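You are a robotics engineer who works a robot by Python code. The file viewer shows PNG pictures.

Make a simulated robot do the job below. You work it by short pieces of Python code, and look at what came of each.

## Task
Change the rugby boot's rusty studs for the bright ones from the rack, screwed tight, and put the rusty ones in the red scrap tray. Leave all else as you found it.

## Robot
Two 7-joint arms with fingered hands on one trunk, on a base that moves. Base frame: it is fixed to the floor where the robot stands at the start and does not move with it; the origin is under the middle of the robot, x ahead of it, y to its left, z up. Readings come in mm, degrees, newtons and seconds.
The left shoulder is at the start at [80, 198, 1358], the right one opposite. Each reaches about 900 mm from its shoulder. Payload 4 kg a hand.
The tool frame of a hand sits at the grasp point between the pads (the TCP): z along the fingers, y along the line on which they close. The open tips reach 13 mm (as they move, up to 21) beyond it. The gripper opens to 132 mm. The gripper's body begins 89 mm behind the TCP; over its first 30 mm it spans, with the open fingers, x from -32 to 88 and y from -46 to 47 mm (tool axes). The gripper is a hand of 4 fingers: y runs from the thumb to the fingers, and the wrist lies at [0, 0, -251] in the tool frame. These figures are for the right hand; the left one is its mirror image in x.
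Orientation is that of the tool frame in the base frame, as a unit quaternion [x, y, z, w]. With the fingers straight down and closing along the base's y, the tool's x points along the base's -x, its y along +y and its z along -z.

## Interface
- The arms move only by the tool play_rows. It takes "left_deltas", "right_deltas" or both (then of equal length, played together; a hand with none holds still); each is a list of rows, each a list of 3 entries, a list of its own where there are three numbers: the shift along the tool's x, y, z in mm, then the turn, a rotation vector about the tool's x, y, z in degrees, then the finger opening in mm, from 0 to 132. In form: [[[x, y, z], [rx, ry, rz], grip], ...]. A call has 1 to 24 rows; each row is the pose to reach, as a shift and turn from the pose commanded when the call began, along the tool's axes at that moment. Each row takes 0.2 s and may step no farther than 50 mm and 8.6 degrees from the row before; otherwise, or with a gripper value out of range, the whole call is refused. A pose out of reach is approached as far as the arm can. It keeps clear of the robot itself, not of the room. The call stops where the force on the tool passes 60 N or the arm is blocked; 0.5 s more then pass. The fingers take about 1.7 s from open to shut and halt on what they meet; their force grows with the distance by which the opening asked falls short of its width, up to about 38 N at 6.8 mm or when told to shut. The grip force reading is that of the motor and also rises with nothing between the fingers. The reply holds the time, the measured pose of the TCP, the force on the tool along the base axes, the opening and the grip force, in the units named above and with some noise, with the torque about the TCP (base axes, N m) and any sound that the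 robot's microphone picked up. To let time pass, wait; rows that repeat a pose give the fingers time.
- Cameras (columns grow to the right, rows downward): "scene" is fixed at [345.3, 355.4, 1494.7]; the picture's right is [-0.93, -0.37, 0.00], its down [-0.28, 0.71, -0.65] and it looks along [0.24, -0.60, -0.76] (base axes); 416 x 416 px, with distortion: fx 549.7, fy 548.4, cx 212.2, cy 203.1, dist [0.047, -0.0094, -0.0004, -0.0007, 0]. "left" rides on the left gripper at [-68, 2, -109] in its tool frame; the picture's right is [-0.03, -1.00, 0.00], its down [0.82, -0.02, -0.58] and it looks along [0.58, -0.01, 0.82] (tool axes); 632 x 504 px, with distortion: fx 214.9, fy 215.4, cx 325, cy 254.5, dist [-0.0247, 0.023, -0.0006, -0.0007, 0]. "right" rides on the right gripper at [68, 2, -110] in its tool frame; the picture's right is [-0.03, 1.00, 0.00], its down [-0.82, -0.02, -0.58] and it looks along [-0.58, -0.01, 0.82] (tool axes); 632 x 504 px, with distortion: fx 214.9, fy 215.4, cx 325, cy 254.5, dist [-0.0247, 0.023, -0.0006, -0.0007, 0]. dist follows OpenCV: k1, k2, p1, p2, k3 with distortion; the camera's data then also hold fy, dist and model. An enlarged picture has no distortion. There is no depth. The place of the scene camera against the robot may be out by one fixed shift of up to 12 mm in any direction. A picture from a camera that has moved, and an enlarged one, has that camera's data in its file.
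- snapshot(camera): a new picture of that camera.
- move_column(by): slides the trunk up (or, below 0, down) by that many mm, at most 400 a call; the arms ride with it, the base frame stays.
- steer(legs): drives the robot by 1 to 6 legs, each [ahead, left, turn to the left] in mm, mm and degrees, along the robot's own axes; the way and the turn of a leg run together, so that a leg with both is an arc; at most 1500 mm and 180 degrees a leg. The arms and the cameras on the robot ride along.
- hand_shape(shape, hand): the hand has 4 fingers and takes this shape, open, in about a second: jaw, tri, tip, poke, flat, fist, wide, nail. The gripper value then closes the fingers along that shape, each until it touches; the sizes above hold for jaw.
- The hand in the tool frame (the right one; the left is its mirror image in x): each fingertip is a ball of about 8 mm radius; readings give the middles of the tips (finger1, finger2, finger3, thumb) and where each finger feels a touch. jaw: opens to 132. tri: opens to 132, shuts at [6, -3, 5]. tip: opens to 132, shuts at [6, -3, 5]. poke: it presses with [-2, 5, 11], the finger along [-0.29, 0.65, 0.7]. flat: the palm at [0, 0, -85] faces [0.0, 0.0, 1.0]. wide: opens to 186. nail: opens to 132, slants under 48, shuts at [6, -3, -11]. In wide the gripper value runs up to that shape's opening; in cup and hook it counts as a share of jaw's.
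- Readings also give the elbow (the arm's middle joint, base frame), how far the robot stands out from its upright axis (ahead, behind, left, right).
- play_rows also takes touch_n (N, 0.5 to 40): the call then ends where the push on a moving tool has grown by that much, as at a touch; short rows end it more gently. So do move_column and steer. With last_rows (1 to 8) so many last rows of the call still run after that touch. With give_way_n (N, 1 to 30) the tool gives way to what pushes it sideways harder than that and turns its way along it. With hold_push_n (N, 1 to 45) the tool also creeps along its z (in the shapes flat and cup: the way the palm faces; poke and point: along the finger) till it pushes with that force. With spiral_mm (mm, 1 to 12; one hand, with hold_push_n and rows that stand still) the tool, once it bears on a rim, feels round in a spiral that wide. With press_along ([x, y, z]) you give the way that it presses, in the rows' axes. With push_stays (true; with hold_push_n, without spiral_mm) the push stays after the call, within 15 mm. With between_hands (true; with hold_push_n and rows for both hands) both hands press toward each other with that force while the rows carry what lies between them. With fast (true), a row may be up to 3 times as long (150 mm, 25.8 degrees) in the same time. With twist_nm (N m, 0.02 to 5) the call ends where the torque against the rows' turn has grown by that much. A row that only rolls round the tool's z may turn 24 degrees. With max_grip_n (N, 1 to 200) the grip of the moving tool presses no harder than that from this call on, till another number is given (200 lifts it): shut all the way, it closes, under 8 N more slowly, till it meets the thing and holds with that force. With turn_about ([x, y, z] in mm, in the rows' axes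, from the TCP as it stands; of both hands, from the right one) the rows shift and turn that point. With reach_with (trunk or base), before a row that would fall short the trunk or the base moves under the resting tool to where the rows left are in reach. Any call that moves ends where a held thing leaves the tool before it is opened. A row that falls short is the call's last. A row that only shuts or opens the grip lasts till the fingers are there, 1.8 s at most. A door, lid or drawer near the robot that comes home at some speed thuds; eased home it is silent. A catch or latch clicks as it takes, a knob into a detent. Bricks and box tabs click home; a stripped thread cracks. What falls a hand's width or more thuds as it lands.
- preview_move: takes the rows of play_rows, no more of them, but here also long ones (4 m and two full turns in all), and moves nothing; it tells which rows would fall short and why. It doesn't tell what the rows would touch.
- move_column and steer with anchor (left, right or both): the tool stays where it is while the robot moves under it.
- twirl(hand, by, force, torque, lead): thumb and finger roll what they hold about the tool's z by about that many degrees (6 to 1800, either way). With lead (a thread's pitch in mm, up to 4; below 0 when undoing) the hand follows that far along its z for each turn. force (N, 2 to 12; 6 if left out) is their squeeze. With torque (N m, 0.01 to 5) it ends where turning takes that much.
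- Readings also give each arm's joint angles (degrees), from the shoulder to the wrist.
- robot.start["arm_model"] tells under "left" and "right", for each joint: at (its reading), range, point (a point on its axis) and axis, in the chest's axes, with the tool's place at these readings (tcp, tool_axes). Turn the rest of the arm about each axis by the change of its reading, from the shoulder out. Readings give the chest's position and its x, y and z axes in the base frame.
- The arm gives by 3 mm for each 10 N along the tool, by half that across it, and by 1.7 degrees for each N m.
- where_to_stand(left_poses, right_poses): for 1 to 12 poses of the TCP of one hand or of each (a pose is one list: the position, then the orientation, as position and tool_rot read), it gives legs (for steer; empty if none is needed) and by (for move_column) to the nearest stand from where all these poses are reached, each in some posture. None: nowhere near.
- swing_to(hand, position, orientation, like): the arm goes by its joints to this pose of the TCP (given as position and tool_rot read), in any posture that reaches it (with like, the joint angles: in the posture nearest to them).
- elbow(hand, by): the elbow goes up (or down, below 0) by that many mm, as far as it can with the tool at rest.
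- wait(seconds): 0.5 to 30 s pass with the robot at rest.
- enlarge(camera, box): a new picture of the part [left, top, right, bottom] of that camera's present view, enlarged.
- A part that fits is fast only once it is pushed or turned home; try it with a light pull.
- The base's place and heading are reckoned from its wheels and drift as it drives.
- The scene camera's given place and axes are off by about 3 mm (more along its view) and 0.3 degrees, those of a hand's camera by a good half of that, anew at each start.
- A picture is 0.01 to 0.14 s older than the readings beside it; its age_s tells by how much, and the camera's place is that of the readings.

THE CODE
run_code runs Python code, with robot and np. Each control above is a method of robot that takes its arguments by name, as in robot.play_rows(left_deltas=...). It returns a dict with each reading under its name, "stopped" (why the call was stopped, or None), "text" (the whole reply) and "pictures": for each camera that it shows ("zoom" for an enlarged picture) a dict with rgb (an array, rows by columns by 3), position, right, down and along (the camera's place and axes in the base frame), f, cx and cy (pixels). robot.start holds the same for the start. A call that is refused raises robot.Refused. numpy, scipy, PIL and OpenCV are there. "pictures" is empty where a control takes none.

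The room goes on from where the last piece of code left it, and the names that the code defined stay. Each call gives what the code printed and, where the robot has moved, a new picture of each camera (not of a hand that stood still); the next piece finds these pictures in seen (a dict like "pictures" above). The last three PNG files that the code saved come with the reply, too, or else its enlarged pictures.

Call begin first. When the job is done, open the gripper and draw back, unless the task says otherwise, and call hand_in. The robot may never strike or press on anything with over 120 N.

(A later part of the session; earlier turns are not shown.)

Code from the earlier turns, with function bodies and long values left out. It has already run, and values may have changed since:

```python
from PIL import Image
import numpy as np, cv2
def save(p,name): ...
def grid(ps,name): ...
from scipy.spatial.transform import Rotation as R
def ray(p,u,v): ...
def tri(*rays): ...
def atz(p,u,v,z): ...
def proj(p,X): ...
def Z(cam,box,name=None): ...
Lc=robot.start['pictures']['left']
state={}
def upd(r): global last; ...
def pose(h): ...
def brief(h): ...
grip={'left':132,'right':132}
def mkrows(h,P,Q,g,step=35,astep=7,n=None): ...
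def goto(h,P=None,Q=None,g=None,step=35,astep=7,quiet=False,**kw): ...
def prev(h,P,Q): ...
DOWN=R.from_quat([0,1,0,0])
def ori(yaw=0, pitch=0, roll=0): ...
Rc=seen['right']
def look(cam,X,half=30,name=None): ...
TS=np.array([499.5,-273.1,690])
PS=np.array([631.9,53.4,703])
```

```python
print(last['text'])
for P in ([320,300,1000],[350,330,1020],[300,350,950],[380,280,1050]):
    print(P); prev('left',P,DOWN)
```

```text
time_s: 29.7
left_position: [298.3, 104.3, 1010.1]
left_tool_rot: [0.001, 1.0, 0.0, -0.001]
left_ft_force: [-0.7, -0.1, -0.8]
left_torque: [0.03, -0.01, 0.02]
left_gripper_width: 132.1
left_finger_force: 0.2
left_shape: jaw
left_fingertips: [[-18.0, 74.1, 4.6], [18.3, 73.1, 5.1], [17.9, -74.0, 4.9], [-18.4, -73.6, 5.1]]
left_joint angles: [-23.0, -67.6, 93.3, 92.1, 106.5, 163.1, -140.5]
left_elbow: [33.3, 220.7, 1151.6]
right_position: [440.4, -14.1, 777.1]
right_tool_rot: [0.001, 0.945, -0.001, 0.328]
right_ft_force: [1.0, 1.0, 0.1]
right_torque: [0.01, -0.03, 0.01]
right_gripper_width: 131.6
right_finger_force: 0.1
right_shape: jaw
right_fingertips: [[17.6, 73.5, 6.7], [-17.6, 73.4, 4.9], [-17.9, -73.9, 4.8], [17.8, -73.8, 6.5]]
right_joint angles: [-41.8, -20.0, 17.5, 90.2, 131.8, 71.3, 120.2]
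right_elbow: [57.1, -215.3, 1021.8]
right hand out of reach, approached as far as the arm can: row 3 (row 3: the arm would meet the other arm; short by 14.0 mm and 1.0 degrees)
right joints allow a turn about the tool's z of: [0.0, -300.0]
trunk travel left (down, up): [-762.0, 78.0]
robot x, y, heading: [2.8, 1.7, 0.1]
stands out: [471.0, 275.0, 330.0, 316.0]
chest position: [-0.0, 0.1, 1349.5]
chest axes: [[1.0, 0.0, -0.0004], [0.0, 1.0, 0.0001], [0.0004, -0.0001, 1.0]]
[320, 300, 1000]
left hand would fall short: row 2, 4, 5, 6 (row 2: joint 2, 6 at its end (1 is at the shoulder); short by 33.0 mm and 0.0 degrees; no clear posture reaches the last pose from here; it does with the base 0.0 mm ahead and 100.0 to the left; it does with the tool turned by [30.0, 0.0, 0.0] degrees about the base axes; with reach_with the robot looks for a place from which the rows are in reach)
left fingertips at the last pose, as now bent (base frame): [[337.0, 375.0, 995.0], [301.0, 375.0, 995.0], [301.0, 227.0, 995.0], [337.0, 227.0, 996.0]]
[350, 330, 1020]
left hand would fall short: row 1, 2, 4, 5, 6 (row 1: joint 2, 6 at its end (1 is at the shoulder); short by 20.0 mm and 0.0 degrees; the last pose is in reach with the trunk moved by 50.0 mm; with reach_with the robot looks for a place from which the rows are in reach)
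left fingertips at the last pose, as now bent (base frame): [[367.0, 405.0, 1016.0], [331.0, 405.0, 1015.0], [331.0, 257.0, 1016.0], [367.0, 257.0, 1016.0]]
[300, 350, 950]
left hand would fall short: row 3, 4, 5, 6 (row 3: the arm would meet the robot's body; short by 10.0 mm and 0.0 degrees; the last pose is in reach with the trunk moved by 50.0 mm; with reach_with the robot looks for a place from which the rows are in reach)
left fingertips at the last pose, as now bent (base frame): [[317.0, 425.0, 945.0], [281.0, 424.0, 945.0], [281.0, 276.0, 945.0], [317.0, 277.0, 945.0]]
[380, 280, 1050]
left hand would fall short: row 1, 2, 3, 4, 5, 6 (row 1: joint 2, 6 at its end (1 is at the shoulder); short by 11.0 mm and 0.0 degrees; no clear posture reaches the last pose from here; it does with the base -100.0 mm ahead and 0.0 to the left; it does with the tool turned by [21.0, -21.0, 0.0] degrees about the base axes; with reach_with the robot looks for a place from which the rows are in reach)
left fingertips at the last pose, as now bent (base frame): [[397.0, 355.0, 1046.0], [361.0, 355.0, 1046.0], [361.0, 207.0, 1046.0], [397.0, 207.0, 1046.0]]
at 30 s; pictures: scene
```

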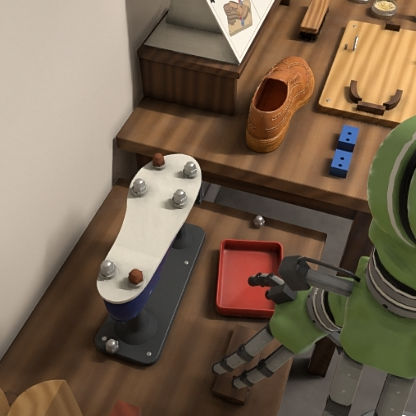

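```python
def goto(h,P=None,Q=None,g=None,step=35,astep=7,quiet=False,check=True,**kw):
    if g is not None: grip[h]=g
    p,q=pose(h)
    P=p if P is None else np.array(P,float); Q=q if Q is None else Q
    if check and (np.linalg.norm(P-p)>30 or (q.inv()*Q).magnitude()>0.2):
        t=robot.preview_move(**{h+'_deltas':mkrows(h,P,Q,grip[h],n=8)})['text']
        if 'every row is in reach' not in t: raise RuntimeError(t)
    while True:
        rows=mkrows(h,P,Q,grip[h],step,astep)
        r=upd(robot.play_rows(**{h+'_deltas':rows[:24]},**kw))
        for l in r['text'].split('\n'):
            if 'reach' in l or 'sound' in l or 'heard' in l or 'touch' in l: print('  !',l)
        if r['stopped'] or len(rows)<=24: break
    if not quiet: brief(h)
    return r
from scipy.optimize import least_squares
AM=robot.start['arm_model']
def fk(h,q,chest=None):
    m=AM[h]; Rr=np.eye(3); t=np.zeros(3); pts=[]
    for i in range(7):
        a=np.array(m['axis'][i]); p=np.array(m['point'][i]); 
        pts.append(Rr@p+t)
        Ri=R.from_rotvec(a/np.linalg.norm(a)*np.radians(q[i]-m['at'][i])).as_matrix()
        t=Rr@(p-Ri@p)+t; Rr=Rr@Ri
    c=np.array(state['chest position']) if chest is None else np.array(chest)
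    return Rr@np.array(m['tcp'])+t+c, R.from_matrix(Rr@np.array(m['tool_axes']).T), np.array(pts)+c
def ik(h,P,Q,q0=None,chest=None,w=0.02):
    m=AM[h]; lo,hi=np.array(m['range']).T
    q0=np.clip(np.array(state[h+'_joint angles'] if q0 is None else q0,float),lo+1,hi-1)
    def f(q):
        p,r,_=fk(h,q,chest); return np.r_[p-P,(r*Q.inv()).as_rotvec(degrees=True)*3,w*(q-q0)]
    s=least_squares(f,q0,bounds=(lo,hi)); return s.x,np.linalg.norm(s.fun[:6])
for h in('left','right'): print(fk(h,state[h+'_joint angles'])[0],pose(h)[0])
goto('right',[420,-130,830],ori(0,25))
for P,Q in (([290,330,880],ori(0,15)),([280,320,850],ori(0,10)),([300,330,900],ori(0,25)),([260,320,820],ori(0,0))):
    print(P,ik('left',np.array(P),Q)); prev('left',P,Q)
```

```text
[ 297.2  105.5 1009.3] [ 298.3  104.3 1010.1]
[440.  -15.1 777.1] [440.4 -14.1 777.1]
right t 31.3 pos [ 419.7 -132.3  830.9] z [0.424, 0.009, -0.906] y [-0.008, 1.0, 0.007] F [-0.1, 1.1, 0.0] T [0.02, 0.02, -0.01] w 131.6 gf 0.0 stopped None
[290, 330, 880] (array([  42.5,  -61.1,   61.2,   98.8,  156.2,  106.5, -165.7]), np.float64(0.03191624651228147))
every row is in reach
left fingertips at the last pose, as now bent (base frame): [[308.0, 405.0, 880.0], [273.0, 404.0, 871.0], [274.0, 256.0, 871.0], [308.0, 257.0, 880.0]]
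[280, 320, 850] (array([  38.1,  -60. ,   60.4,   94.4,  152.9,  105.2, -161.2]), np.float64(0.02966794917941536))
left hand would fall short: row 4 (row 4: the arm would meet the robot's body; short by 41.0 mm and 2.0 degrees; another posture of the arm reaches the last pose; with reach_with the robot looks for a place from which the rows are in reach)
left fingertips at the last pose, as now bent (base frame): [[298.0, 394.0, 849.0], [263.0, 394.0, 842.0], [263.0, 246.0, 842.0], [298.0, 246.0, 849.0]]
[300, 330, 900] (array([  49.4,  -49.6,   37.2,  118.2,  164. ,  108.2, -171.6]), np.float64(0.09962094970478949))
left hand would fall short: row 3, 4, 5, 6 (row 3: the arm would meet the robot's body; short by 4.0 mm and 0.0 degrees; another posture of the arm reaches the last pose; with reach_with the robot looks for a place from which the rows are in reach)
left fingertips at the last pose, as now bent (base frame): [[318.0, 405.0, 903.0], [285.0, 404.0, 888.0], [286.0, 256.0, 888.0], [318.0, 257.0, 904.0]]
[260, 320, 820] (array([  34.3,  -56. ,   61.2,   85.8,  143.9,  111. , -160.3]), np.float64(0.02367355371802736))
left hand would fall short: row 4 (row 4: the arm would meet the robot's body; short by 42.0 mm and 0.0 degrees; another posture of the arm reaches the last pose; with reach_with the robot looks for a place from which the rows are in reach)
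left fingertips at the last pose, as now bent (base frame): [[278.0, 394.0, 815.0], [242.0, 394.0, 815.0], [242.0, 246.0, 815.0], [278.0, 246.0, 815.0]]
at 31 s; pictures: scene, right
```

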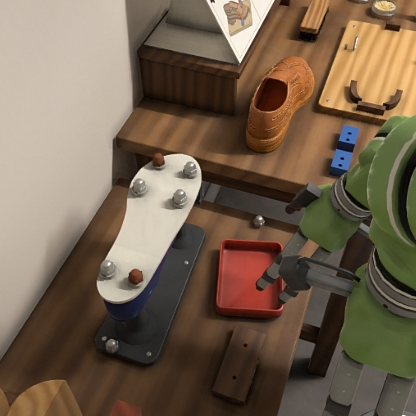

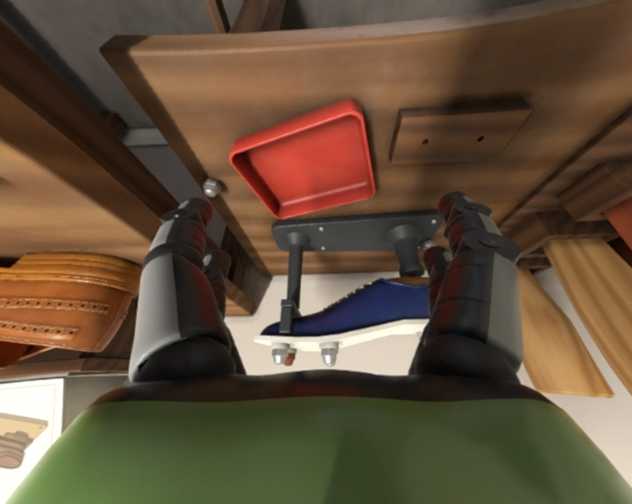

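```python
print('door floor',atz(Lc,228,128,0),atz(Lc,258,265,0))
R0=robot.start['pictures']['right']; R3=seen['right']
print('slat far top corner',tri(ray(R0,583,378),ray(R3,615,396)))
print('knob',tri(ray(R0,540,197),ray(Lc,222,45)))
goto('left',[290,330,880],ori(0,15))
print(state['left_joint angles'],state['left_elbow'])
```

```text
door floor [270.4 522.4   0. ] [-511.4  507.6    0. ]
slat far top corner (array([692. , 271.7, 924.8]), array([1.1, 1.1]))
knob (array([430.9, 227.3, 715.7]), array([2., 2.]))
left t 33.4 pos [293.2 216.4 944.3] z [0.134, -0.004, -0.991] y [0.004, 1.0, -0.004] F [-1.0, -0.3, -0.1] T [0.0, 0.01, 0.04] w 132.1 gf 0.1 stopped stopped in row 5 (left hand): the arm was blocked (arm near the robot's body); the commanded pose is now the measured one
[6.2, -46.5, 43.2, 126.0, 115.8, 154.1, -161.0] [-14.5, 189.6, 1058.3]
at 33 s; pictures: scene, left
```

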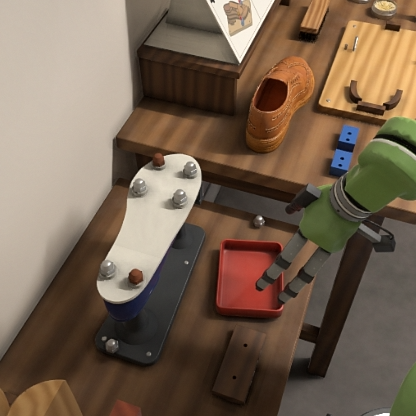

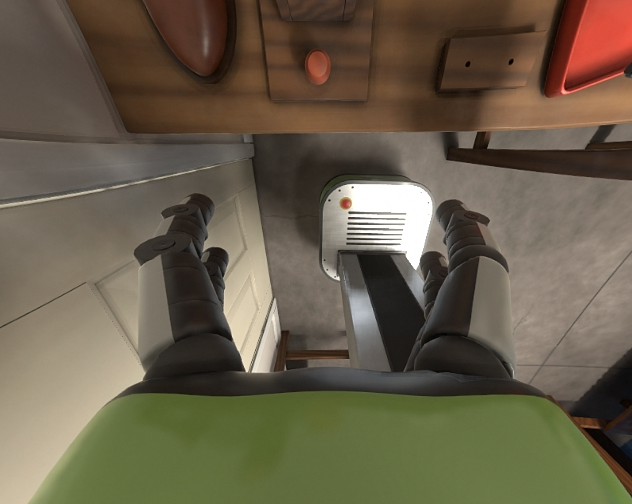

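```python
goto('right',[480,-160,960],ori(0,10))
goto('right',[631,-188,940],DOWN,g=60)
print(state['right_joint angles'],state['right_elbow'],state['chest position'])
T1=np.array([649.3,-188,877]); H1=np.array([584.2,21.4,877])
views=[]
v=look('right',T1,32,'a.png'); views.append(('T1',v,pose('right')))
```

```text
right t 35.0 pos [ 481.6 -161.1  960.6] z [0.171, 0.0, -0.985] y [-0.002, 1.0, -0.0] F [-0.4, -0.7, -0.4] T [0.0, 0.0, 0.04] w 131.6 gf 0.0 stopped None
right t 36.6 pos [ 631.2 -187.   940.2] z [0.004, 0.002, -1.0] y [-0.0, 1.0, 0.002] F [-0.4, -1.1, -0.5] T [-0.05, -0.01, 0.0] w 58.7 gf 0.0 stopped None
[-1.0, 26.5, 39.4, 37.1, 133.9, 128.9, 44.9] [324.1, -193.2, 1159.5] [2.1, -0.3, 1345.3]
at 37 s; pictures: scene, right, a.png
```

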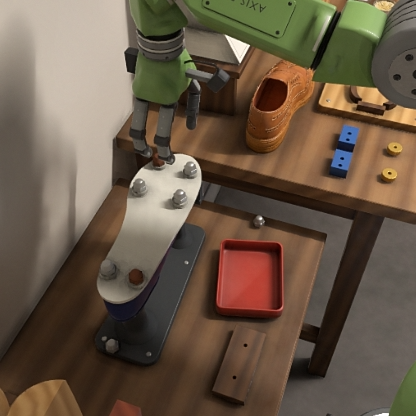

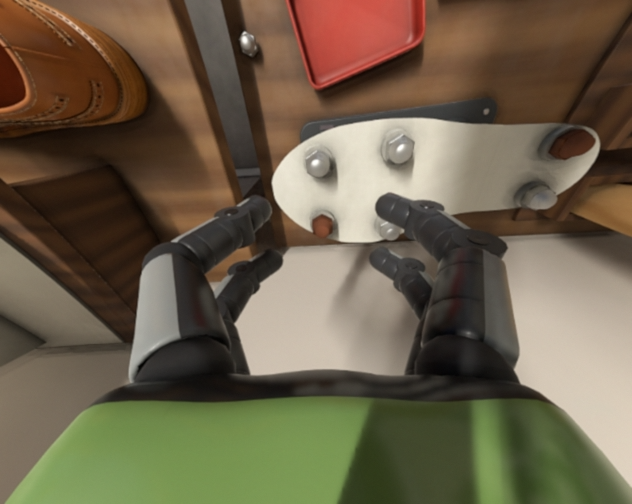

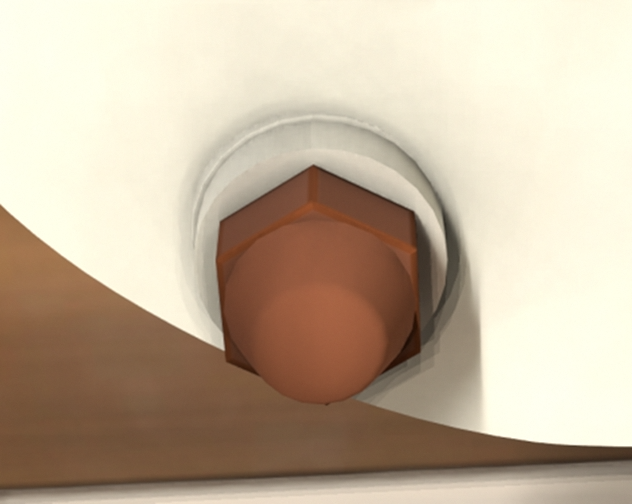

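```python
PIN=np.array([18.,0,5])
def tcp_for(X,Q,pin=PIN): return np.array(X,float)-Q.apply(pin)
for nm,X in (('toe',[649.3,-188,872]),('heel',[584,21,872])):
    for yaw in (-180,-135,-90,0,90,135):
        Q=ori(yaw); out=[]
        for dz in (0,-80):
            q,e=ik('right',tcp_for(X,Q),Q,chest=np.array(state['chest position'])+[0,0,dz]); out+= [q,round(e,1)]
        print(nm,yaw,*out)
```

```text
toe -180 [  1.7  44.6 -12.1  77.3 106.4 164.  172. ] 100.7 [  0.9  48.7 -12.   78.9 104.8 164.  172. ] 73.6
toe -135 [  1.4  46.1 -12.   67.6 134.8 129.2 172. ] 21.8 [  0.3  34.1  22.6  51.9 126.4 139.5 171.1] 0.0
toe -90 [  0.8  37.7  17.6  38.  142.3 114.3 141.4] 0.0 [  0.8  36.2  25.4  43.8 130.7 133.5 129.9] 0.0
toe 0 [ -0.9  44.8  15.7  27.5 146.1 106.7  57.1] 0.0 [ -0.9  40.5  29.   30.1 136.9 123.8  47.8] 0.0
toe 90 [ -2.8  35.1  29.8  24.  145.4 108.  -31.8] 0.0 [ -2.8  32.2  45.3  20.2 138.5 121.  -38.7] 0.0
toe 135 [ -2.3  29.1  39.2  20.5 145.5 107.9 -77.2] 0.0 [ -2.3  27.3  55.3  13.7 139.8 118.7 -82.8] 0.0
heel -180 [-18.6  42.6 -12.1  79.1 107.5 164.  172. ] 149.1 [-20.7  45.  -11.9  84.2 103.4 164.  172. ] 137.1
heel -135 [-21.5  42.5 -12.1  78.3 115.3 154.2 172. ] 56.1 [-22.7  45.6 -11.9  83.  105.7 164.  172. ] 9.5
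heel -90 [-21.8  28.8  22.   47.4 138.2 121.6 159.9] 0.0 [-21.8  29.2  27.6  53.3 124.2 142.4 146. ] 0.0
heel 0 [-22.8  35.1  23.   34.6 142.8 113.4  75.5] 0.0 [-22.8  32.8  34.1  36.7 132.8 130.3  65.6] 0.0
heel 90 [-25.2  29.8  33.3  28.5 143.6 111.8 -11.2] 0.0 [-25.2  27.4  48.   24.9 136.2 124.9 -18.6] 0.0
heel 135 [-25.3  23.7  42.4  25.2 143.7 111.5 -56. ] 0.0 [-25.3  22.1  58.3  18.4 137.7 122.5 -62.1] 0.0
at 37 s; pictures: none, as the robot has not moved
```

```python
ims=[]
for yaw,pit,dz in ((-85,0,45),(-40,0,45),(60,0,45),(120,0,45)):
    Q=ori(yaw,pit)
    goto('right',tcp_for(T1+[0,0,dz],Q),Q,g=60)
    upd(robot.wait(seconds=0.5))
    v=look('right',T1,36); views.append(('T1',v,pose('right'))); ims.append(v['rgb'])
Image.fromarray(np.vstack([np.hstack(ims[:2]),np.hstack(ims[2:])])).save('a.png')
```

```text
right t 40.2 pos [ 649.2 -205.8  927.1] z [-0.004, 0.001, -1.0] y [0.996, 0.086, -0.004] F [0.8, -1.2, 0.2] T [-0.01, 0.0, 0.03] w 59.4 gf 0.0 stopped None
right t 42.6 pos [ 663.4 -199.6  926.8] z [-0.001, -0.002, -1.0] y [0.645, 0.765, -0.002] F [0.5, 0.1, -0.2] T [0.0, -0.01, -0.02] w 59.4 gf 0.2 stopped None
right t 46.5 pos [ 658.4 -172.8  926.9] z [0.001, 0.003, -1.0] y [-0.866, 0.5, 0.001] F [-0.3, -0.2, 0.2] T [0.01, -0.01, -0.03] w 59.4 gf 0.1 stopped None
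right t 49.1 pos [ 637.7 -170.3  927.8] z [0.002, -0.004, -1.0] y [-0.865, -0.502, -0.0] F [0.0, -0.3, 0.0] T [0.0, 0.01, -0.03] w 59.4 gf 0.1 stopped None
at 50 s; pictures: scene, right, a.png
```

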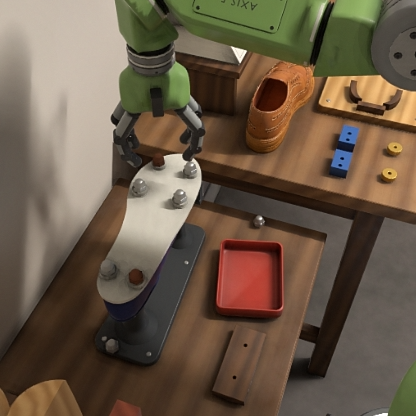

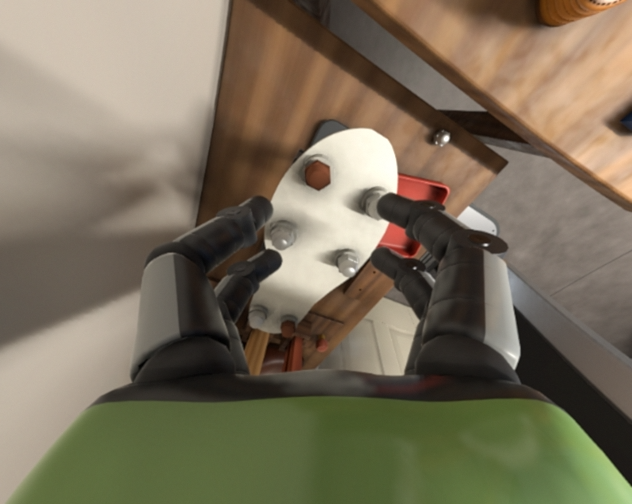

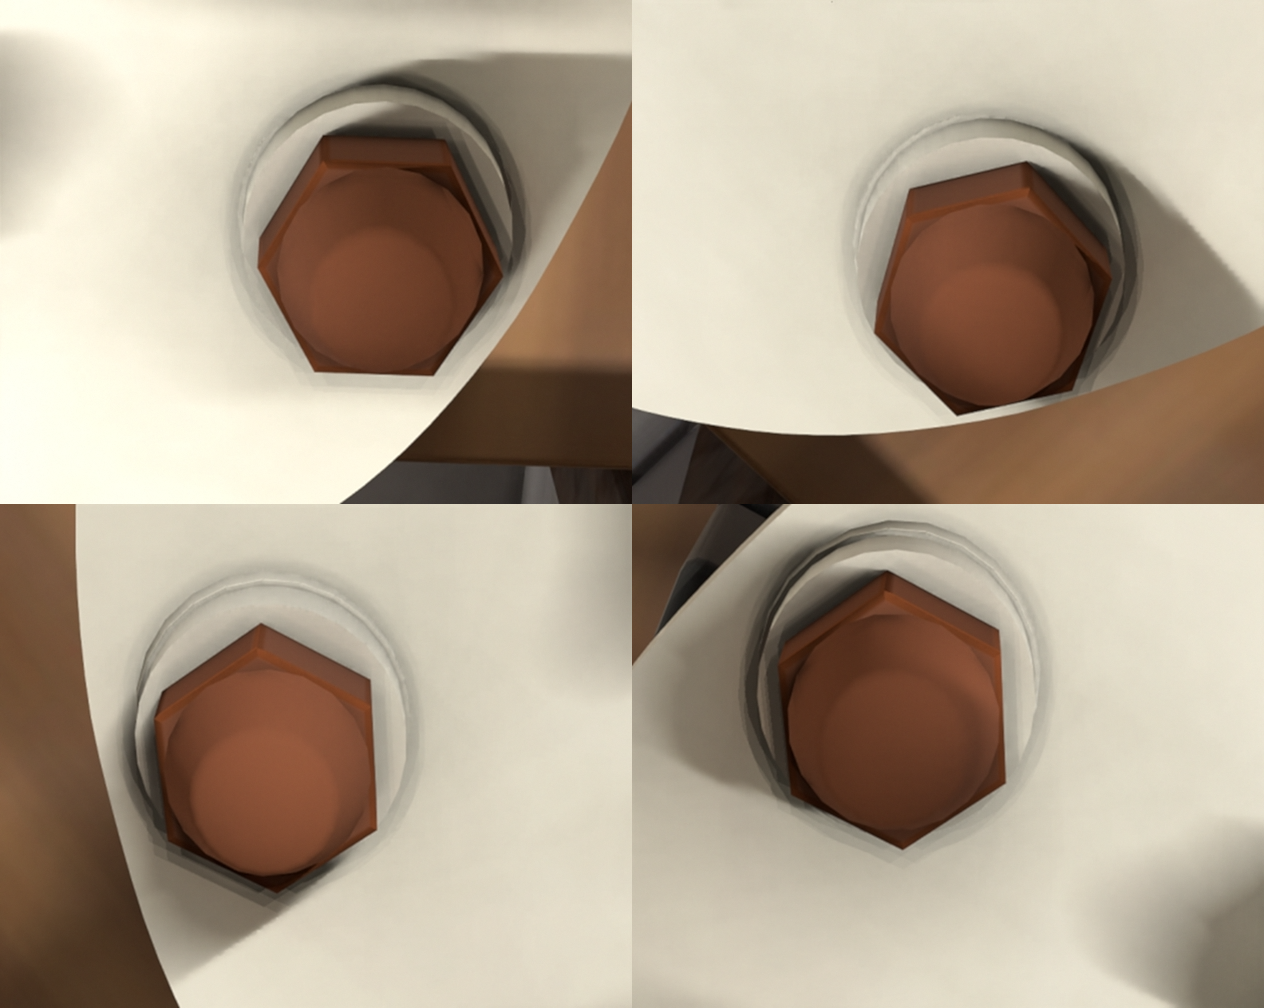

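```python
ims=[]
goto('right',[640,-180,950],ori(30))
for P,Q in (([590,-188,925],ori(0,35)),([630,-130,935],ori(-70,30))):
    goto('right',P,Q,g=100)
    upd(robot.wait(seconds=0.5))
    v=look('right',T1,32); views.append(('T1',v,pose('right'))); ims.append(v['rgb'])
Image.fromarray(np.hstack(ims)).save('a.png')
```

```text
right t 52.6 pos [ 641.5 -180.6  949.5] z [-0.002, 0.001, -1.0] y [-0.5, 0.866, 0.002] F [-0.2, 0.0, -1.0] T [-0.03, 0.01, 0.0] w 59.4 gf 0.1 stopped None
right t 54.6 pos [ 587.9 -188.9  924.5] z [0.572, 0.002, -0.82] y [-0.001, 1.0, 0.002] F [0.3, -0.2, -0.8] T [0.02, 0.01, -0.01] w 99.1 gf 0.1 stopped None
right t 58.2 pos [ 632.3 -130.1  933.8] z [0.174, -0.47, -0.866] y [0.939, 0.345, 0.001] F [-1.2, -0.3, -0.3] T [0.0, 0.03, 0.0] w 99.1 gf 0.0 stopped None
at 59 s; pictures: scene, right, a.png
```

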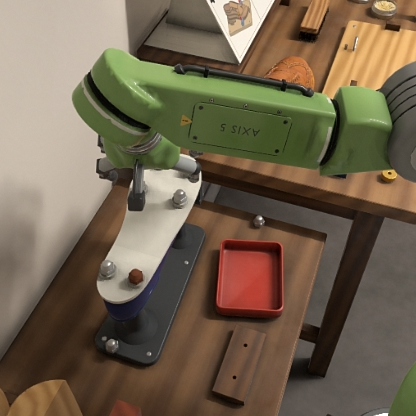

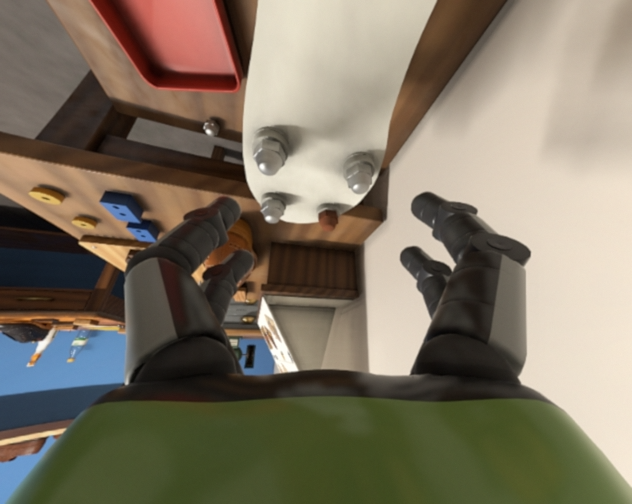

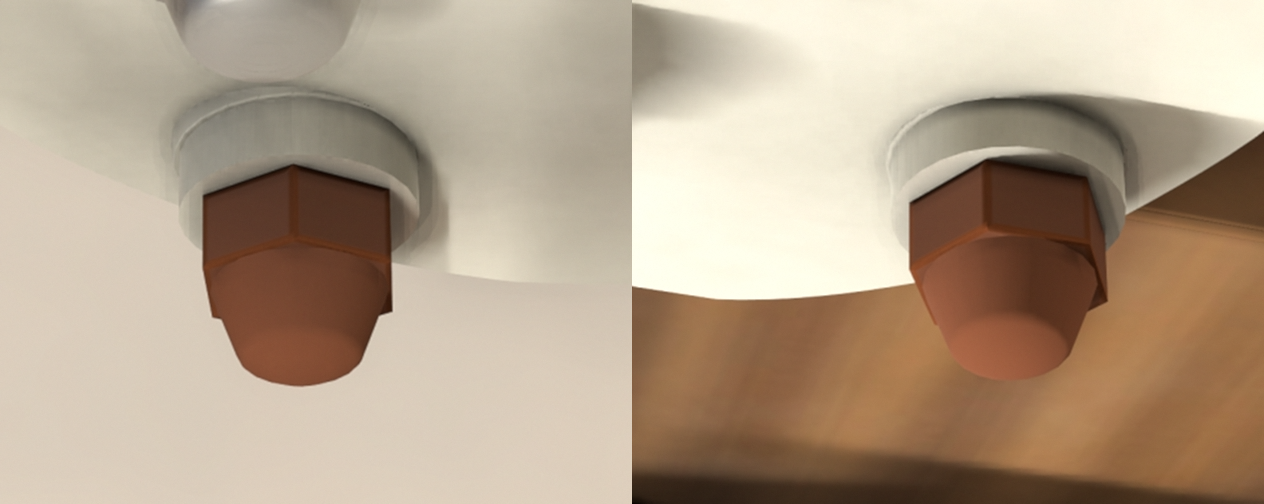

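```python
obs={0:[(314,165,0),(218,221,0),(414,210,0),(226,361,1),(421,351,1),(217,260,1),(416,251,1)],
1:[(323,135,0),(445,140,0),(259,238,0),(315,372,1),(434,376,1),(258,267,1),(504,274,1)],
2:[(278,187,0),(395,161,0),(242,333,1),(325,416,1),(441,390,1)],
3:[(261,119,0),(162,187,0),(371,176,0),(167,337,1),(276,389,1),(377,325,1)],
4:[(255,66,0),(367,127,0),(159,291,1),(270,346,1),(374,279,1)],
5:[(294,164,0),(203,196,0),(389,190,0),(203,267,1),(295,239,1),(213,317,1),(392,311,1)],
6:[(356,159,0),(456,178,0),(277,201,0),(277,267,1),(354,228,1),(476,301,1)]}
def corr(p,c):
    A=np.array([p['right'],p['down'],p['along']]).T
    U,_,Vt=np.linalg.svd(A); A=U@Vt
    B=A@R.from_rotvec(c[3:6],degrees=True).as_matrix()
    q=dict(p); q['position']=np.array(p['position'])+A@c[:3]; q['right'],q['down'],q['along']=B.T; return q
def corners(X,ph,rad,hh,lvl):
    a=np.radians(ph+60*np.arange(6)); return np.c_[X[0]+rad*np.cos(a),X[1]+rad*np.sin(a),np.full(6,X[2]+hh*lvl)]
def res(x,idx=None):
    out=[];ii=[];k=0
    for i,o in obs.items():
        p=corr(views[i][1],x[6:12]); sc=np.linalg.norm(p['position']-x[:3])/p['f']
        allp={l:np.array([proj(p,C) for C in corners(x[:3],x[3],x[4],x[5],l)]) for l in(0,1)}
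        if idx is None:
            # shift-invariant matching
            best=None
            for j in range(6):
                sh=np.array(o[0][:2])-allp[o[0][2]][j]
                m=[np.argmin(np.linalg.norm(allp[l]+sh-[u,v],axis=1)) for u,v,l in o]
                e=sum(np.linalg.norm(allp[l][mm]+sh-[u,v]) for (u,v,l),mm in zip(o,m))
                if best is None or e<best[0]: best=(e,m)
            ii+=best[1]
        else:
            for u,v,l in o:
                out+=list((allp[l][idx[k]]-[u,v])*sc/0.3); k+=1
    if idx is None: return ii
    return np.r_[out,x[6:9]/2,x[9:12]/0.2]
x=np.r_[649.3,-188,868,0,9.8,8,np.zeros(6)]
for it in range(2):
    idx=res(x); s=least_squares(res,x,args=(idx,)); x=s.x
print(np.round(x,2).tolist()); print(np.round(s.fun[:-6]*0.3,1))
print(np.round(np.sqrt(np.diag(np.linalg.inv(s.jac.T@s.jac))),2).tolist())
CAL={'right':x[6:12].copy(),'left':np.zeros(6)}
```

```text
[654.67, -188.75, 871.59, 1.35, 10.47, 7.9, -0.69, 1.75, -1.86, 0.19, 0.06, 0.09]
[-0.6 -0.1 -0.4 -0.  -0.6  0.1 -0.6 -0.  -0.7  0.1 -0.7 -0.  -0.5 -0.1  0.4 -0.4  0.3 -0.4  0.4 -0.4  0.3 -0.5  0.2 -0.5  0.4 -0.5  0.2 -0.2 -0.8
  0.3 -0.7  0.2 -0.7  0.2 -0.8  0.2 -0.8  0.3 -0.5  0.8 -0.5  0.9 -0.5  0.9 -0.5  0.8 -0.5  0.9 -0.5  1.   1.1 -0.5  0.9 -0.5  1.  -0.6  1.  -0.6
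  0.9 -0.5  0.9  0.2  1.   0.2  1.   0.1  1.   0.3  1.   0.1  0.9  0.2  0.9  0.2 -0.7 -0.3 -0.6 -0.4 -0.5 -0.1 -0.4 -0.1 -0.3 -0.5 -0.5 -0.3]
[0.07, 0.06, 0.33, 0.31, 0.07, 0.17, 0.44, 0.68, 0.9, 0.18, 0.12, 0.18]
at 59 s; pictures: none, as the robot has not moved
```

```python
for n,v,(p,q) in views:
    A=np.array([v['right'],v['down'],v['along']]).T
    print(np.round(q.inv().apply(v['position']-p),2).tolist(), np.round(q.inv().apply(v['along']),4).tolist(), np.round(q.inv().apply(v['right']),4).tolist(), v['f'],v['cx'],v['cy'])
for i in range(4):
    r=upd(robot.wait(seconds=0.5)); print(r['right_position'],r['right_tool_rot'],r['right_joint angles'],r['robot x, y, heading'])
print(robot.snapshot(camera='right')['text'])
```

```text
[69.06, 3.42, -109.17] [-0.5777, -0.0127, 0.8162] [-0.0257, 0.9996, -0.0026] 2119.0 345.0 567.3
[69.45, 0.43, -109.69] [-0.5761, -0.0132, 0.8174] [-0.0235, 0.9997, -0.0004] 1879.8 289.3 838.7
[71.16, 2.36, -108.62] [-0.5792, -0.0143, 0.815] [-0.0261, 0.9996, -0.0011] 1879.8 324.3 829.6
[67.31, 5.06, -108.6] [-0.5762, -0.0157, 0.8171] [-0.0247, 0.9997, 0.0018] 1879.8 350.9 856.1
[67.75, 0.47, -109.7] [-0.5782, -0.0136, 0.8157] [-0.0243, 0.9997, -0.0006] 1879.8 324.3 899.8
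[68.53, 2.47, -109.9] [-0.5768, -0.0141, 0.8168] [-0.0226, 0.9997, 0.0013] 2119.0 305.7 577.6
[68.29, 1.16, -111.97] [-0.5764, -0.0154, 0.817] [-0.0274, 0.9996, -0.0005] 2116.2 345.4 606.2
[631.2, -129.7, 934.9] [0.553, 0.792, -0.148, 0.213] [-20.1, 27.0, 26.1, 48.2, 106.4, 123.7, 131.3] [2.8, 1.7, 0.1]
[631.2, -129.7, 934.9] [0.553, 0.792, -0.148, 0.213] [-20.1, 27.0, 26.1, 48.2, 106.4, 123.7, 131.3] [2.8, 1.7, 0.1]
[631.2, -129.7, 934.9] [0.553, 0.792, -0.148, 0.213] [-20.1, 27.0, 26.1, 48.2, 106.4, 123.7, 131.3] [2.8, 1.7, 0.1]
[631.2, -129.7, 934.9] [0.553, 0.792, -0.148, 0.213] [-20.1, 27.0, 26.1, 48.2, 106.4, 123.7, 131.3] [2.8, 1.7, 0.1]
taken
at 61 s; pictures: scene
```

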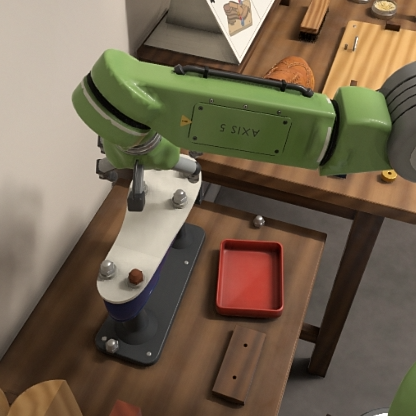

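```python
A=[];b=[]
for n,v,(p,q) in views:
    A.append(np.c_[q.as_matrix(),np.eye(3)]); b.append(v['position']-p)
A=np.vstack(A);b=np.concatenate(b); sol=np.linalg.lstsq(A,b,rcond=None)[0]; print(np.round(sol,2).tolist()); print(np.round((A@sol-b).reshape(-1,3),2).tolist())
for n,v,(p,q) in views: print(np.round(v['position']-p-q.apply([68,2,-110]),2).tolist())
```

```text
[68.46, 1.56, -107.51, -1.11, 1.67, 2.02]
[[-0.5, -0.18, 0.35], [0.1, 0.79, -0.17], [0.43, -0.67, 0.9], [1.34, -1.07, 0.92], [-1.7, 0.5, -0.17], [0.32, 0.77, 0.1], [-0.0, -0.14, -1.93]]
[-1.06, 1.42, -0.83]
[-1.69, 1.31, -0.31]
[-2.18, 2.31, -1.38]
[-2.3, 2.14, -1.39]
[1.2, 0.98, -0.3]
[-0.38, 0.47, -0.39]
[-1.22, 0.87, 1.55]
at 61 s; pictures: none, as the robot has not moved
```

```python
views0=list(views)
al=np.mean([q.inv().apply(v['along']) for n,v,(p,q) in views0],0); ri=np.mean([q.inv().apply(v['right']) for n,v,(p,q) in views0],0); dn=np.mean([q.inv().apply(v['down']) for n,v,(p,q) in views0],0)
def fromtool(v,p,q):
    w=dict(v); w['position']=p+q.apply([68,2,-110]); w['along']=q.apply(al); w['right']=q.apply(ri); w['down']=q.apply(dn); return w
views=[(n,fromtool(v,p,q),(p,q)) for n,v,(p,q) in views0]
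x2=x.copy()
for it in range(2):
    idx=res(x2); s=least_squares(res,x2,args=(idx,)); x2=s.x
print(np.round(x2,2).tolist()); print(np.round(s.fun[:-6]*0.3,1))
views=views0
for i in range(3):
    pp=robot.snapshot(camera='right')['pictures']['right']; print(pp['position'].tolist(),pp['along'].tolist(),pp['age_s'])
pp=Z('right',[300,200,360,248]); print(pp['position'].tolist(),pp['along'].tolist())
p,q=pose('right'); print((p+q.apply([68,2,-110])).tolist(), views[-1][1]['position'].tolist(), views[-1][2][0])
```

```text
[655.96, -190.33, 869.74, 1.19, 10.7, 8.03, -0.26, -0.29, -3.39, -0.18, -0.19, 0.07]
[ 0.1 -0.1  0.2 -0.1  0.1  0.2 -0.  -0.   0.   0.1 -0.1 -0.   0.2 -0.   0.2  0.2  0.2  0.2  0.2  0.2  0.1  0.2  0.1  0.2  0.1  0.3  0.1  0.5 -0.5
 -0.2 -0.4 -0.3 -0.5 -0.4 -0.5 -0.3 -0.6 -0.2  0.9  1.   0.9  1.   0.8  1.   0.9  0.9  0.9  1.   0.8  1.1 -0.6 -1.4 -0.6 -1.3 -0.7 -1.3 -0.6 -1.2
 -0.7 -1.2  0.2 -0.5  0.2 -0.5  0.3 -0.6  0.2 -0.4  0.2 -0.6  0.1 -0.4  0.3 -0.5 -0.6  0.5 -0.3  0.5 -0.5  0.7 -0.5  0.8 -0.2  0.5 -0.3  0.7]
[593.5, -21.6, 996.0] [0.2993, -0.8576, -0.4184] 0.041
[593.5, -21.6, 996.0] [0.2993, -0.8576, -0.4184] 0.041
[593.5, -21.6, 996.0] [0.2993, -0.8576, -0.4184] 0.041
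[593.5, -21.6, 996.0] [0.2993, -0.8576, -0.4184]
[593.7202080080293, -22.068828385378694, 996.045695589326] [593.3, -21.6, 996.1] [ 632.  -130.1  933.4]
at 61 s; pictures: 118_zoom.png
```

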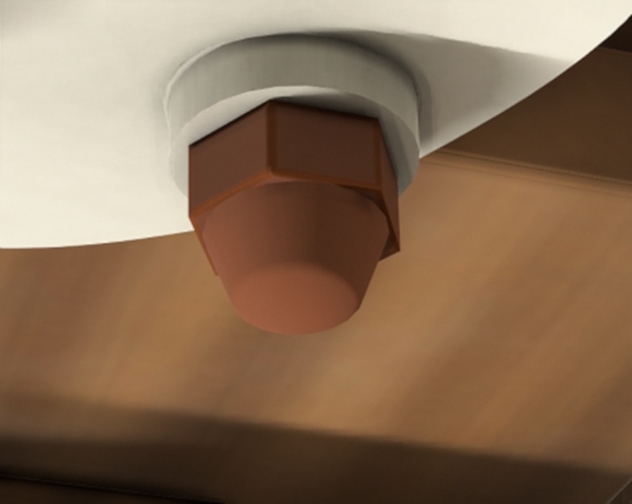

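```python
def settle(h='right',tol=0.15,mx=8):
    p0=pose(h)[0]
    for i in range(mx):
        upd(robot.wait(seconds=0.6)); p1=pose(h)[0]
        if np.linalg.norm(p1-p0)<tol: break
        p0=p1
    return i
def rustmask(p):
    im=cv2.GaussianBlur(p['rgb'].astype(float),(0,0),1.2)
    m=((im[...,0]/(im[...,1]+1)>1.62)&(im[...,0]>25)).astype(np.uint8)
    m=cv2.morphologyEx(m,cv2.MORPH_OPEN,np.ones((5,5),np.uint8))
    n,l,st,ce=cv2.connectedComponentsWithStats(m); k=1+np.argmax(st[1:,4]); return l==k
ANG=np.radians(np.arange(0,360,10)); DIRS=np.c_[np.cos(ANG),np.sin(ANG)]
def support(p):
    ys,xs=np.nonzero(rustmask(p)); return (np.c_[xs,ys]@DIRS.T).max(0)
def projN(p,X):
    v=X-p['position']; z=v@p['along']; return np.c_[p['cx']+p['f']*(v@p['right'])/z,p['cy']+p['f']*(v@p['down'])/z]
def studpts(X,ph,dims):
    rad,hh,rt,ht,hd=dims
    a=np.radians(np.arange(0,360,10))
    ring=lambda r,z: np.c_[X[0]+r*np.cos(a),X[1]+r*np.sin(a),np.full(len(a),X[2]+z)]
    return np.vstack([corners(X,ph,rad,hh,0),corners(X,ph,rad,hh,1),ring(rt,ht),ring(rt*0.6,ht+hd)])
T1=np.array([655,-189,879.])
cal=[]
def calview(P,Q,X):
    goto('right',P,Q,quiet=True); n=settle(); v=look('right',X,36); cal.append((v,pose('right'),support(v))); print(n,pose('right')[0],np.round(pose('right')[1].inv().apply(v['position']-pose('right')[0]),1))
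calview([631,-130,935],ori(-70,30),T1)
for yaw,dz in ((-85,45),(-20,45),(45,45),(110,45)):
    Q=ori(yaw); calview(tcp_for(T1+[0,0,dz],Q),Q,T1)
goto('right',[640,-180,950],ori(30),quiet=True)
calview([590,-188,925],ori(0,35),T1)
Image.fromarray(np.vstack([np.hstack([np.where(rustmask(c[0])[...,None],c[0]['rgb']//2+np.array([0,100,0],np.uint8),c[0]['rgb'])[::2,::2] for c in cal[i:i+3]]) for i in (0,3)])).save('a.png')
def res2(x):
    out=[]
    for v,_,sup in cal:
        p=corr(v,x[9:15]); sc=np.linalg.norm(p['position']-x[:3])/p['f']
        out+=list(((projN(p,studpts(x[:3],x[3],x[4:9]))@DIRS.T).max(0)-sup)*sc/0.5)
    return np.r_[out,x[9:12]/2,x[12:15]/0.2]
s=least_squares(res2,np.r_[655,-189,871,1.3,10.5,8,6,17,1,np.zeros(6)],loss='soft_l1'); x=s.x
print(np.round(x,2).tolist()); print(np.round(np.sqrt(((s.fun[:-6]*0.5).reshape(len(cal),-1)**2).mean(1)),2).tolist())
```

```text
0 [ 631.2 -129.7  934.9] [  68.5    2.  -110.2]
1 [ 655.6 -208.7  930.8] [  70.1    1.1 -107.9]
0 [ 672.  -194.2  928.6] [  69.2    1.6 -109.6]
1 [ 667.9 -175.4  929.3] [  68.9    3.1 -108.7]
0 [ 647.7 -171.7  929.7] [  68.2    0.8 -108.8]
2 [ 591.5 -189.2  924.5] [  69.2    3.4 -109.5]
[654.75, -189.26, 871.09, 0.73, 9.61, 7.96, 5.62, 13.73, -2.33, 2.15, -1.73, 6.36, -0.04, -0.99, 0.18]
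[0.66, 0.25, 0.87, 0.39, 0.19, 1.31]
at 81 s; pictures: scene, right, a.png
```

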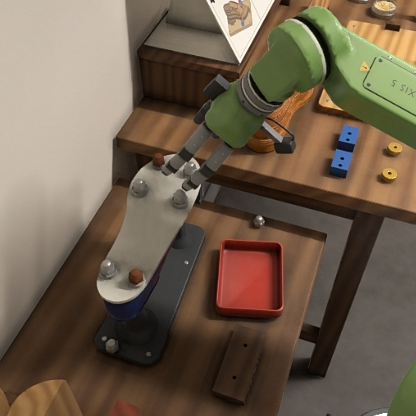

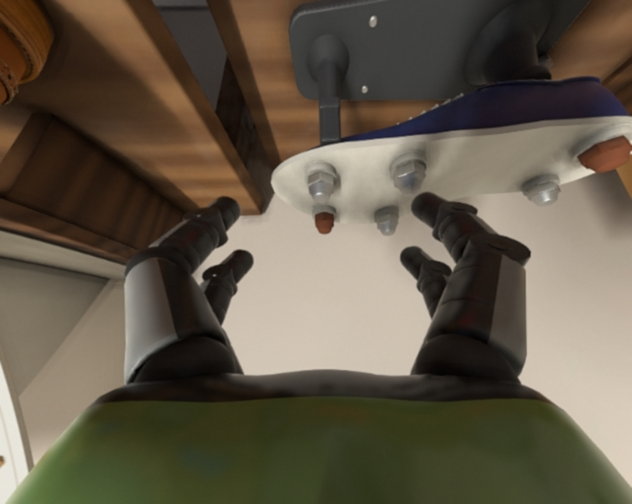

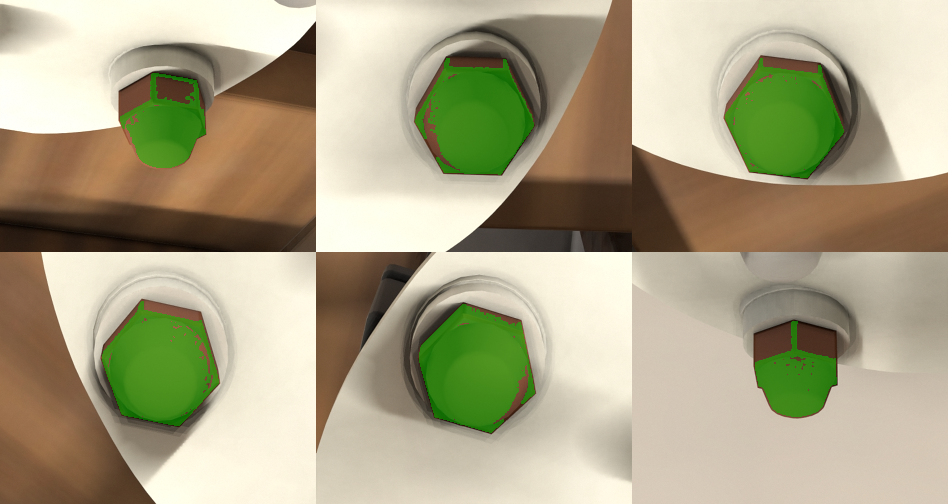

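```python
def rustmask(p):
    im=cv2.GaussianBlur(p['rgb'].astype(float),(0,0),1.0)
    rg=im[...,0]/(im[...,1]+1); gb=(im[...,1]-im[...,2])/(im[...,0]-im[...,2]+1)
    m=((rg>1.3)&(gb<0.40)&(im[...,0]>20)).astype(np.uint8)
    m=cv2.morphologyEx(m,cv2.MORPH_OPEN,np.ones((3,3),np.uint8))
    n,l,st,ce=cv2.connectedComponentsWithStats(m); k=1+np.argmax(st[1:,4]); return l==k
cal0=[(v,pq,support(v)) for v,pq,_ in cal]
Image.fromarray(np.vstack([np.hstack([np.where(rustmask(c[0])[...,None],c[0]['rgb']//2+np.array([0,100,0],np.uint8),c[0]['rgb'])[::2,::2] for c in cal[i:i+3]]) for i in (0,3)])).save('a.png')
for mode in (1,0):
    cal=cal0 if mode==0 else [(fromtool(v,*pq),pq,su) for v,pq,su in cal0]
    s=least_squares(res2,np.r_[655,-189,871,1.3,10.5,8,6,17,1,np.zeros(6)],loss='soft_l1'); x=s.x
    print(mode,np.round(x,2).tolist()); print(np.round(np.sqrt(((s.fun[:-6]*0.5).reshape(len(cal),-1)**2).mean(1)),2).tolist())
```

```text
1 [655.25, -190.14, 870.62, 2.0, 10.41, 7.28, 5.57, 15.09, 1.47, -1.13, -1.49, 0.46, -0.13, 0.19, -0.55]
[0.34, 0.15, 0.45, 0.44, 0.51, 0.47]
0 [654.66, -189.29, 871.64, 0.68, 10.27, 7.5, 5.9, 14.97, 0.8, 1.88, 0.49, 0.8, 0.04, -0.9, 0.26]
[0.23, 0.31, 0.92, 0.3, 0.23, 0.37]
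at 81 s; pictures: a.png
```

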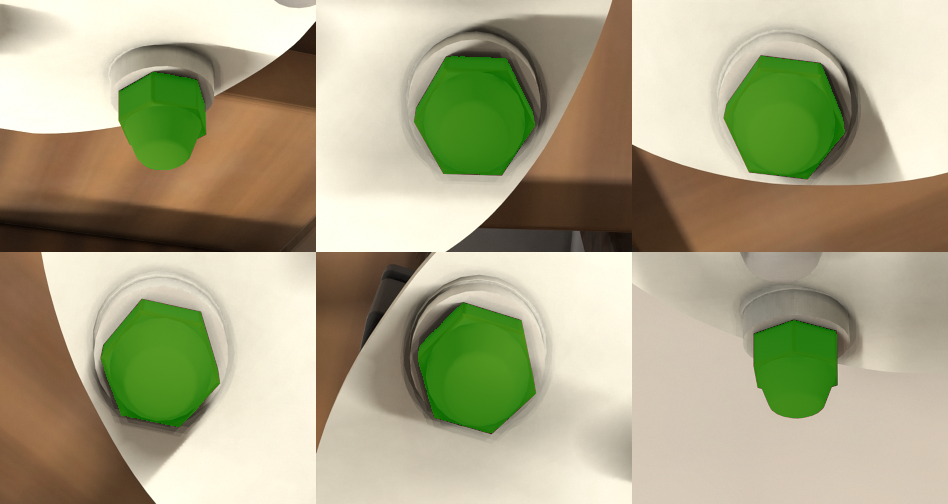

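```python
CAL['right']=np.zeros(6)
DIMS=np.array([10.4,7.8,5.8,15.2,1.0])
def fine(h,P,Q,g=None,tol=0.35,n=3):
    for i in range(n):
        goto(h,P,Q,g=g,quiet=True,step=20); settle(h)
        p,q=pose(h)
        if np.linalg.norm(p-P)<tol and np.degrees((q.inv()*Q).magnitude())<0.4: break
    brief(h)
def fitrust(v,X0,ph0,fixz=True):
    sup=support(v)
    def f(y):
        X=np.r_[y[:2],X0[2] if fixz else y[3]]; return ((projN(v,studpts(X,y[2],DIMS))@DIRS.T).max(0)-sup)*0.07
    best=min((least_squares(f,np.r_[X0[:2],ph0+d,X0[2]],loss='soft_l1',f_scale=0.2) for d in(0,20,40)),key=lambda s:s.cost)
    return np.r_[best.x[:2],X0[2] if fixz else best.x[3]],best.x[2]%60,np.sqrt(np.mean(best.fun**2))
TOE=np.array([655,-189.7,871.])
r=upd(robot.hand_shape(shape='tip',hand='right'))
Q=ori(-59)
goto('right',tcp_for(TOE+[0,0,50],Q),Q,g=34)
fine('right',tcp_for(TOE+[0,0,25],Q),Q)
v=look('right',TOE+[0,0,8],50,'a.png'); X,ph,e=fitrust(v,TOE,1); p,q=pose('right'); print(X,ph,e,'tool',q.inv().apply(X-p))
print(state['right_fingertips'],state['right_joint angles'])
```

```text
right t 84.5 pos [ 665.4 -205.3  924.9] z [-0.005, 0.003, -1.0] y [0.853, 0.522, -0.003] F [0.8, 0.0, -0.4] T [0.0, -0.01, -0.02] w 32.9 gf 0.0 stopped None
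right t 89.4 pos [ 664.5 -205.2  900.2] z [-0.002, 0.005, -1.0] y [0.856, 0.518, 0.002] F [0.5, -0.2, 0.4] T [0.0, 0.01, 0.03] w 34.8 gf 0.0 stopped None
[ 654.8 -188.8  871. ] 1.7233475318684497 0.1363022528492577 tool [18.9  0.2 29.3]
[[18.8, 25.6, 5.0], [-18.1, 24.9, 5.1], [-17.8, -25.2, 5.6], [18.4, -24.0, 5.1]] [0.9, 43.2, 15.5, 33.4, 143.5, 112.6, 111.1]
at 89 s; pictures: scene, right, a.png
```

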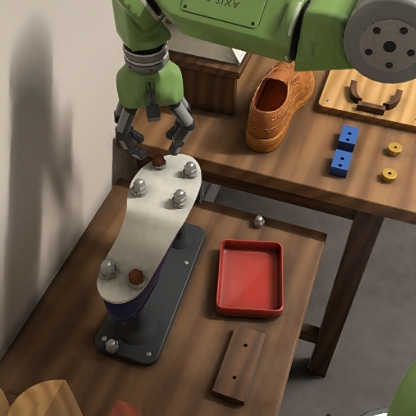

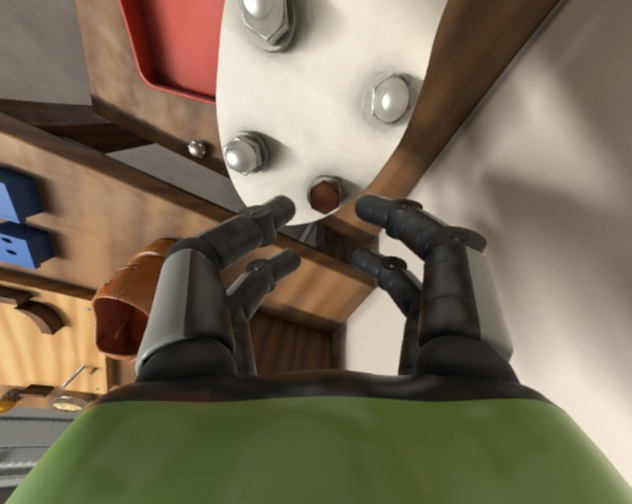

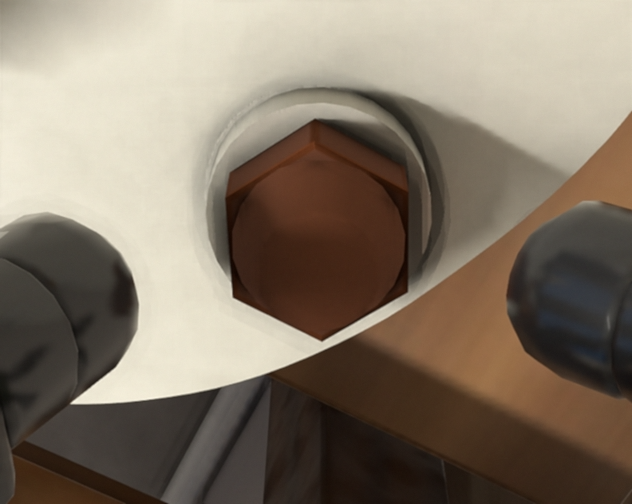

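```python
TOE=np.array([654.9,-189.2,871.])
goto('right',tcp_for(TOE+[0,0,8],Q),Q,step=6,touch_n=4); settle(); brief('right')
v=look('right',TOE+[0,0,8],50,'a.png'); X,ph,e=fitrust(v,TOE,1); p,q=pose('right'); print(X,ph,e,'tool',q.inv().apply(X-p))
def setgrip(h,g,n=2,**kw):
    grip[h]=g
    return upd(robot.play_rows(**{h+'_deltas':[[[0,0,0],[0,0,0],g]]*n},**kw))
r=setgrip('right',0,3,max_grip_n=4); print('\n'.join(l for l in r['text'].split('\n') if not l.startswith('left')))
v=look('right',TOE+[0,0,8],50,'b.png')
```

```text
right t 90.4 pos [ 663.4 -204.6  883.4] z [-0.005, -0.004, -1.0] y [0.86, 0.51, -0.006] F [-0.5, 0.3, 0.0] T [0.0, -0.03, -0.01] w 34.8 gf 0.0 stopped None
right t 91.6 pos [ 663.6 -204.7  883.8] z [-0.001, -0.002, -1.0] y [0.86, 0.51, -0.002] F [0.1, -0.4, -0.4] T [-0.01, 0.04, 0.02] w 34.8 gf 0.1 stopped None
[ 656.5 -189.3  871. ] 4.503520133026896 5.777247623690166 tool [16.9  1.8 12.8]
time_s: 93.5
right_position: [663.5, -204.8, 883.7]
right_tool_rot: [0.495, 0.869, -0.001, 0.0]
right_ft_force: [0.2, 0.1, 0.4]
right_mean force: [-0.09, -0.04, 0.21]
right_torque: [0.0, 0.02, 0.02]
right_gripper_width: 9.2
right_finger_force: 0.9
right_shape: tip
right_fingertips: [[17.5, 15.5, 4.8], [-18.4, 5.4, 5.8], [-18.0, -8.3, 5.6], [19.0, -16.0, 4.4]]
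right_touch: [[17.8, 8.7, 5.2], -, -, [19.3, -9.3, 4.0]]
right_joint angles: [0.6, 44.0, 12.9, 32.9, 144.8, 109.1, 113.7]
right_elbow: [357.8, -199.8, 1173.6]
right joints allow a turn about the tool's z of: [60.0, -290.0]
trunk travel left (down, up): [-763.0, 77.0]
robot x, y, heading: [2.8, 1.7, 0.1]
stands out: [724.0, 275.0, 299.0, 275.0]
chest position: [2.2, -0.3, 1358.0]
chest axes: [[1.0, 0.0, -0.002], [0.0, 1.0, 0.0], [0.002, 0.0, 1.0]]
stops so far: 1
at 94 s; pictures: scene, right, a.png, b.png
```

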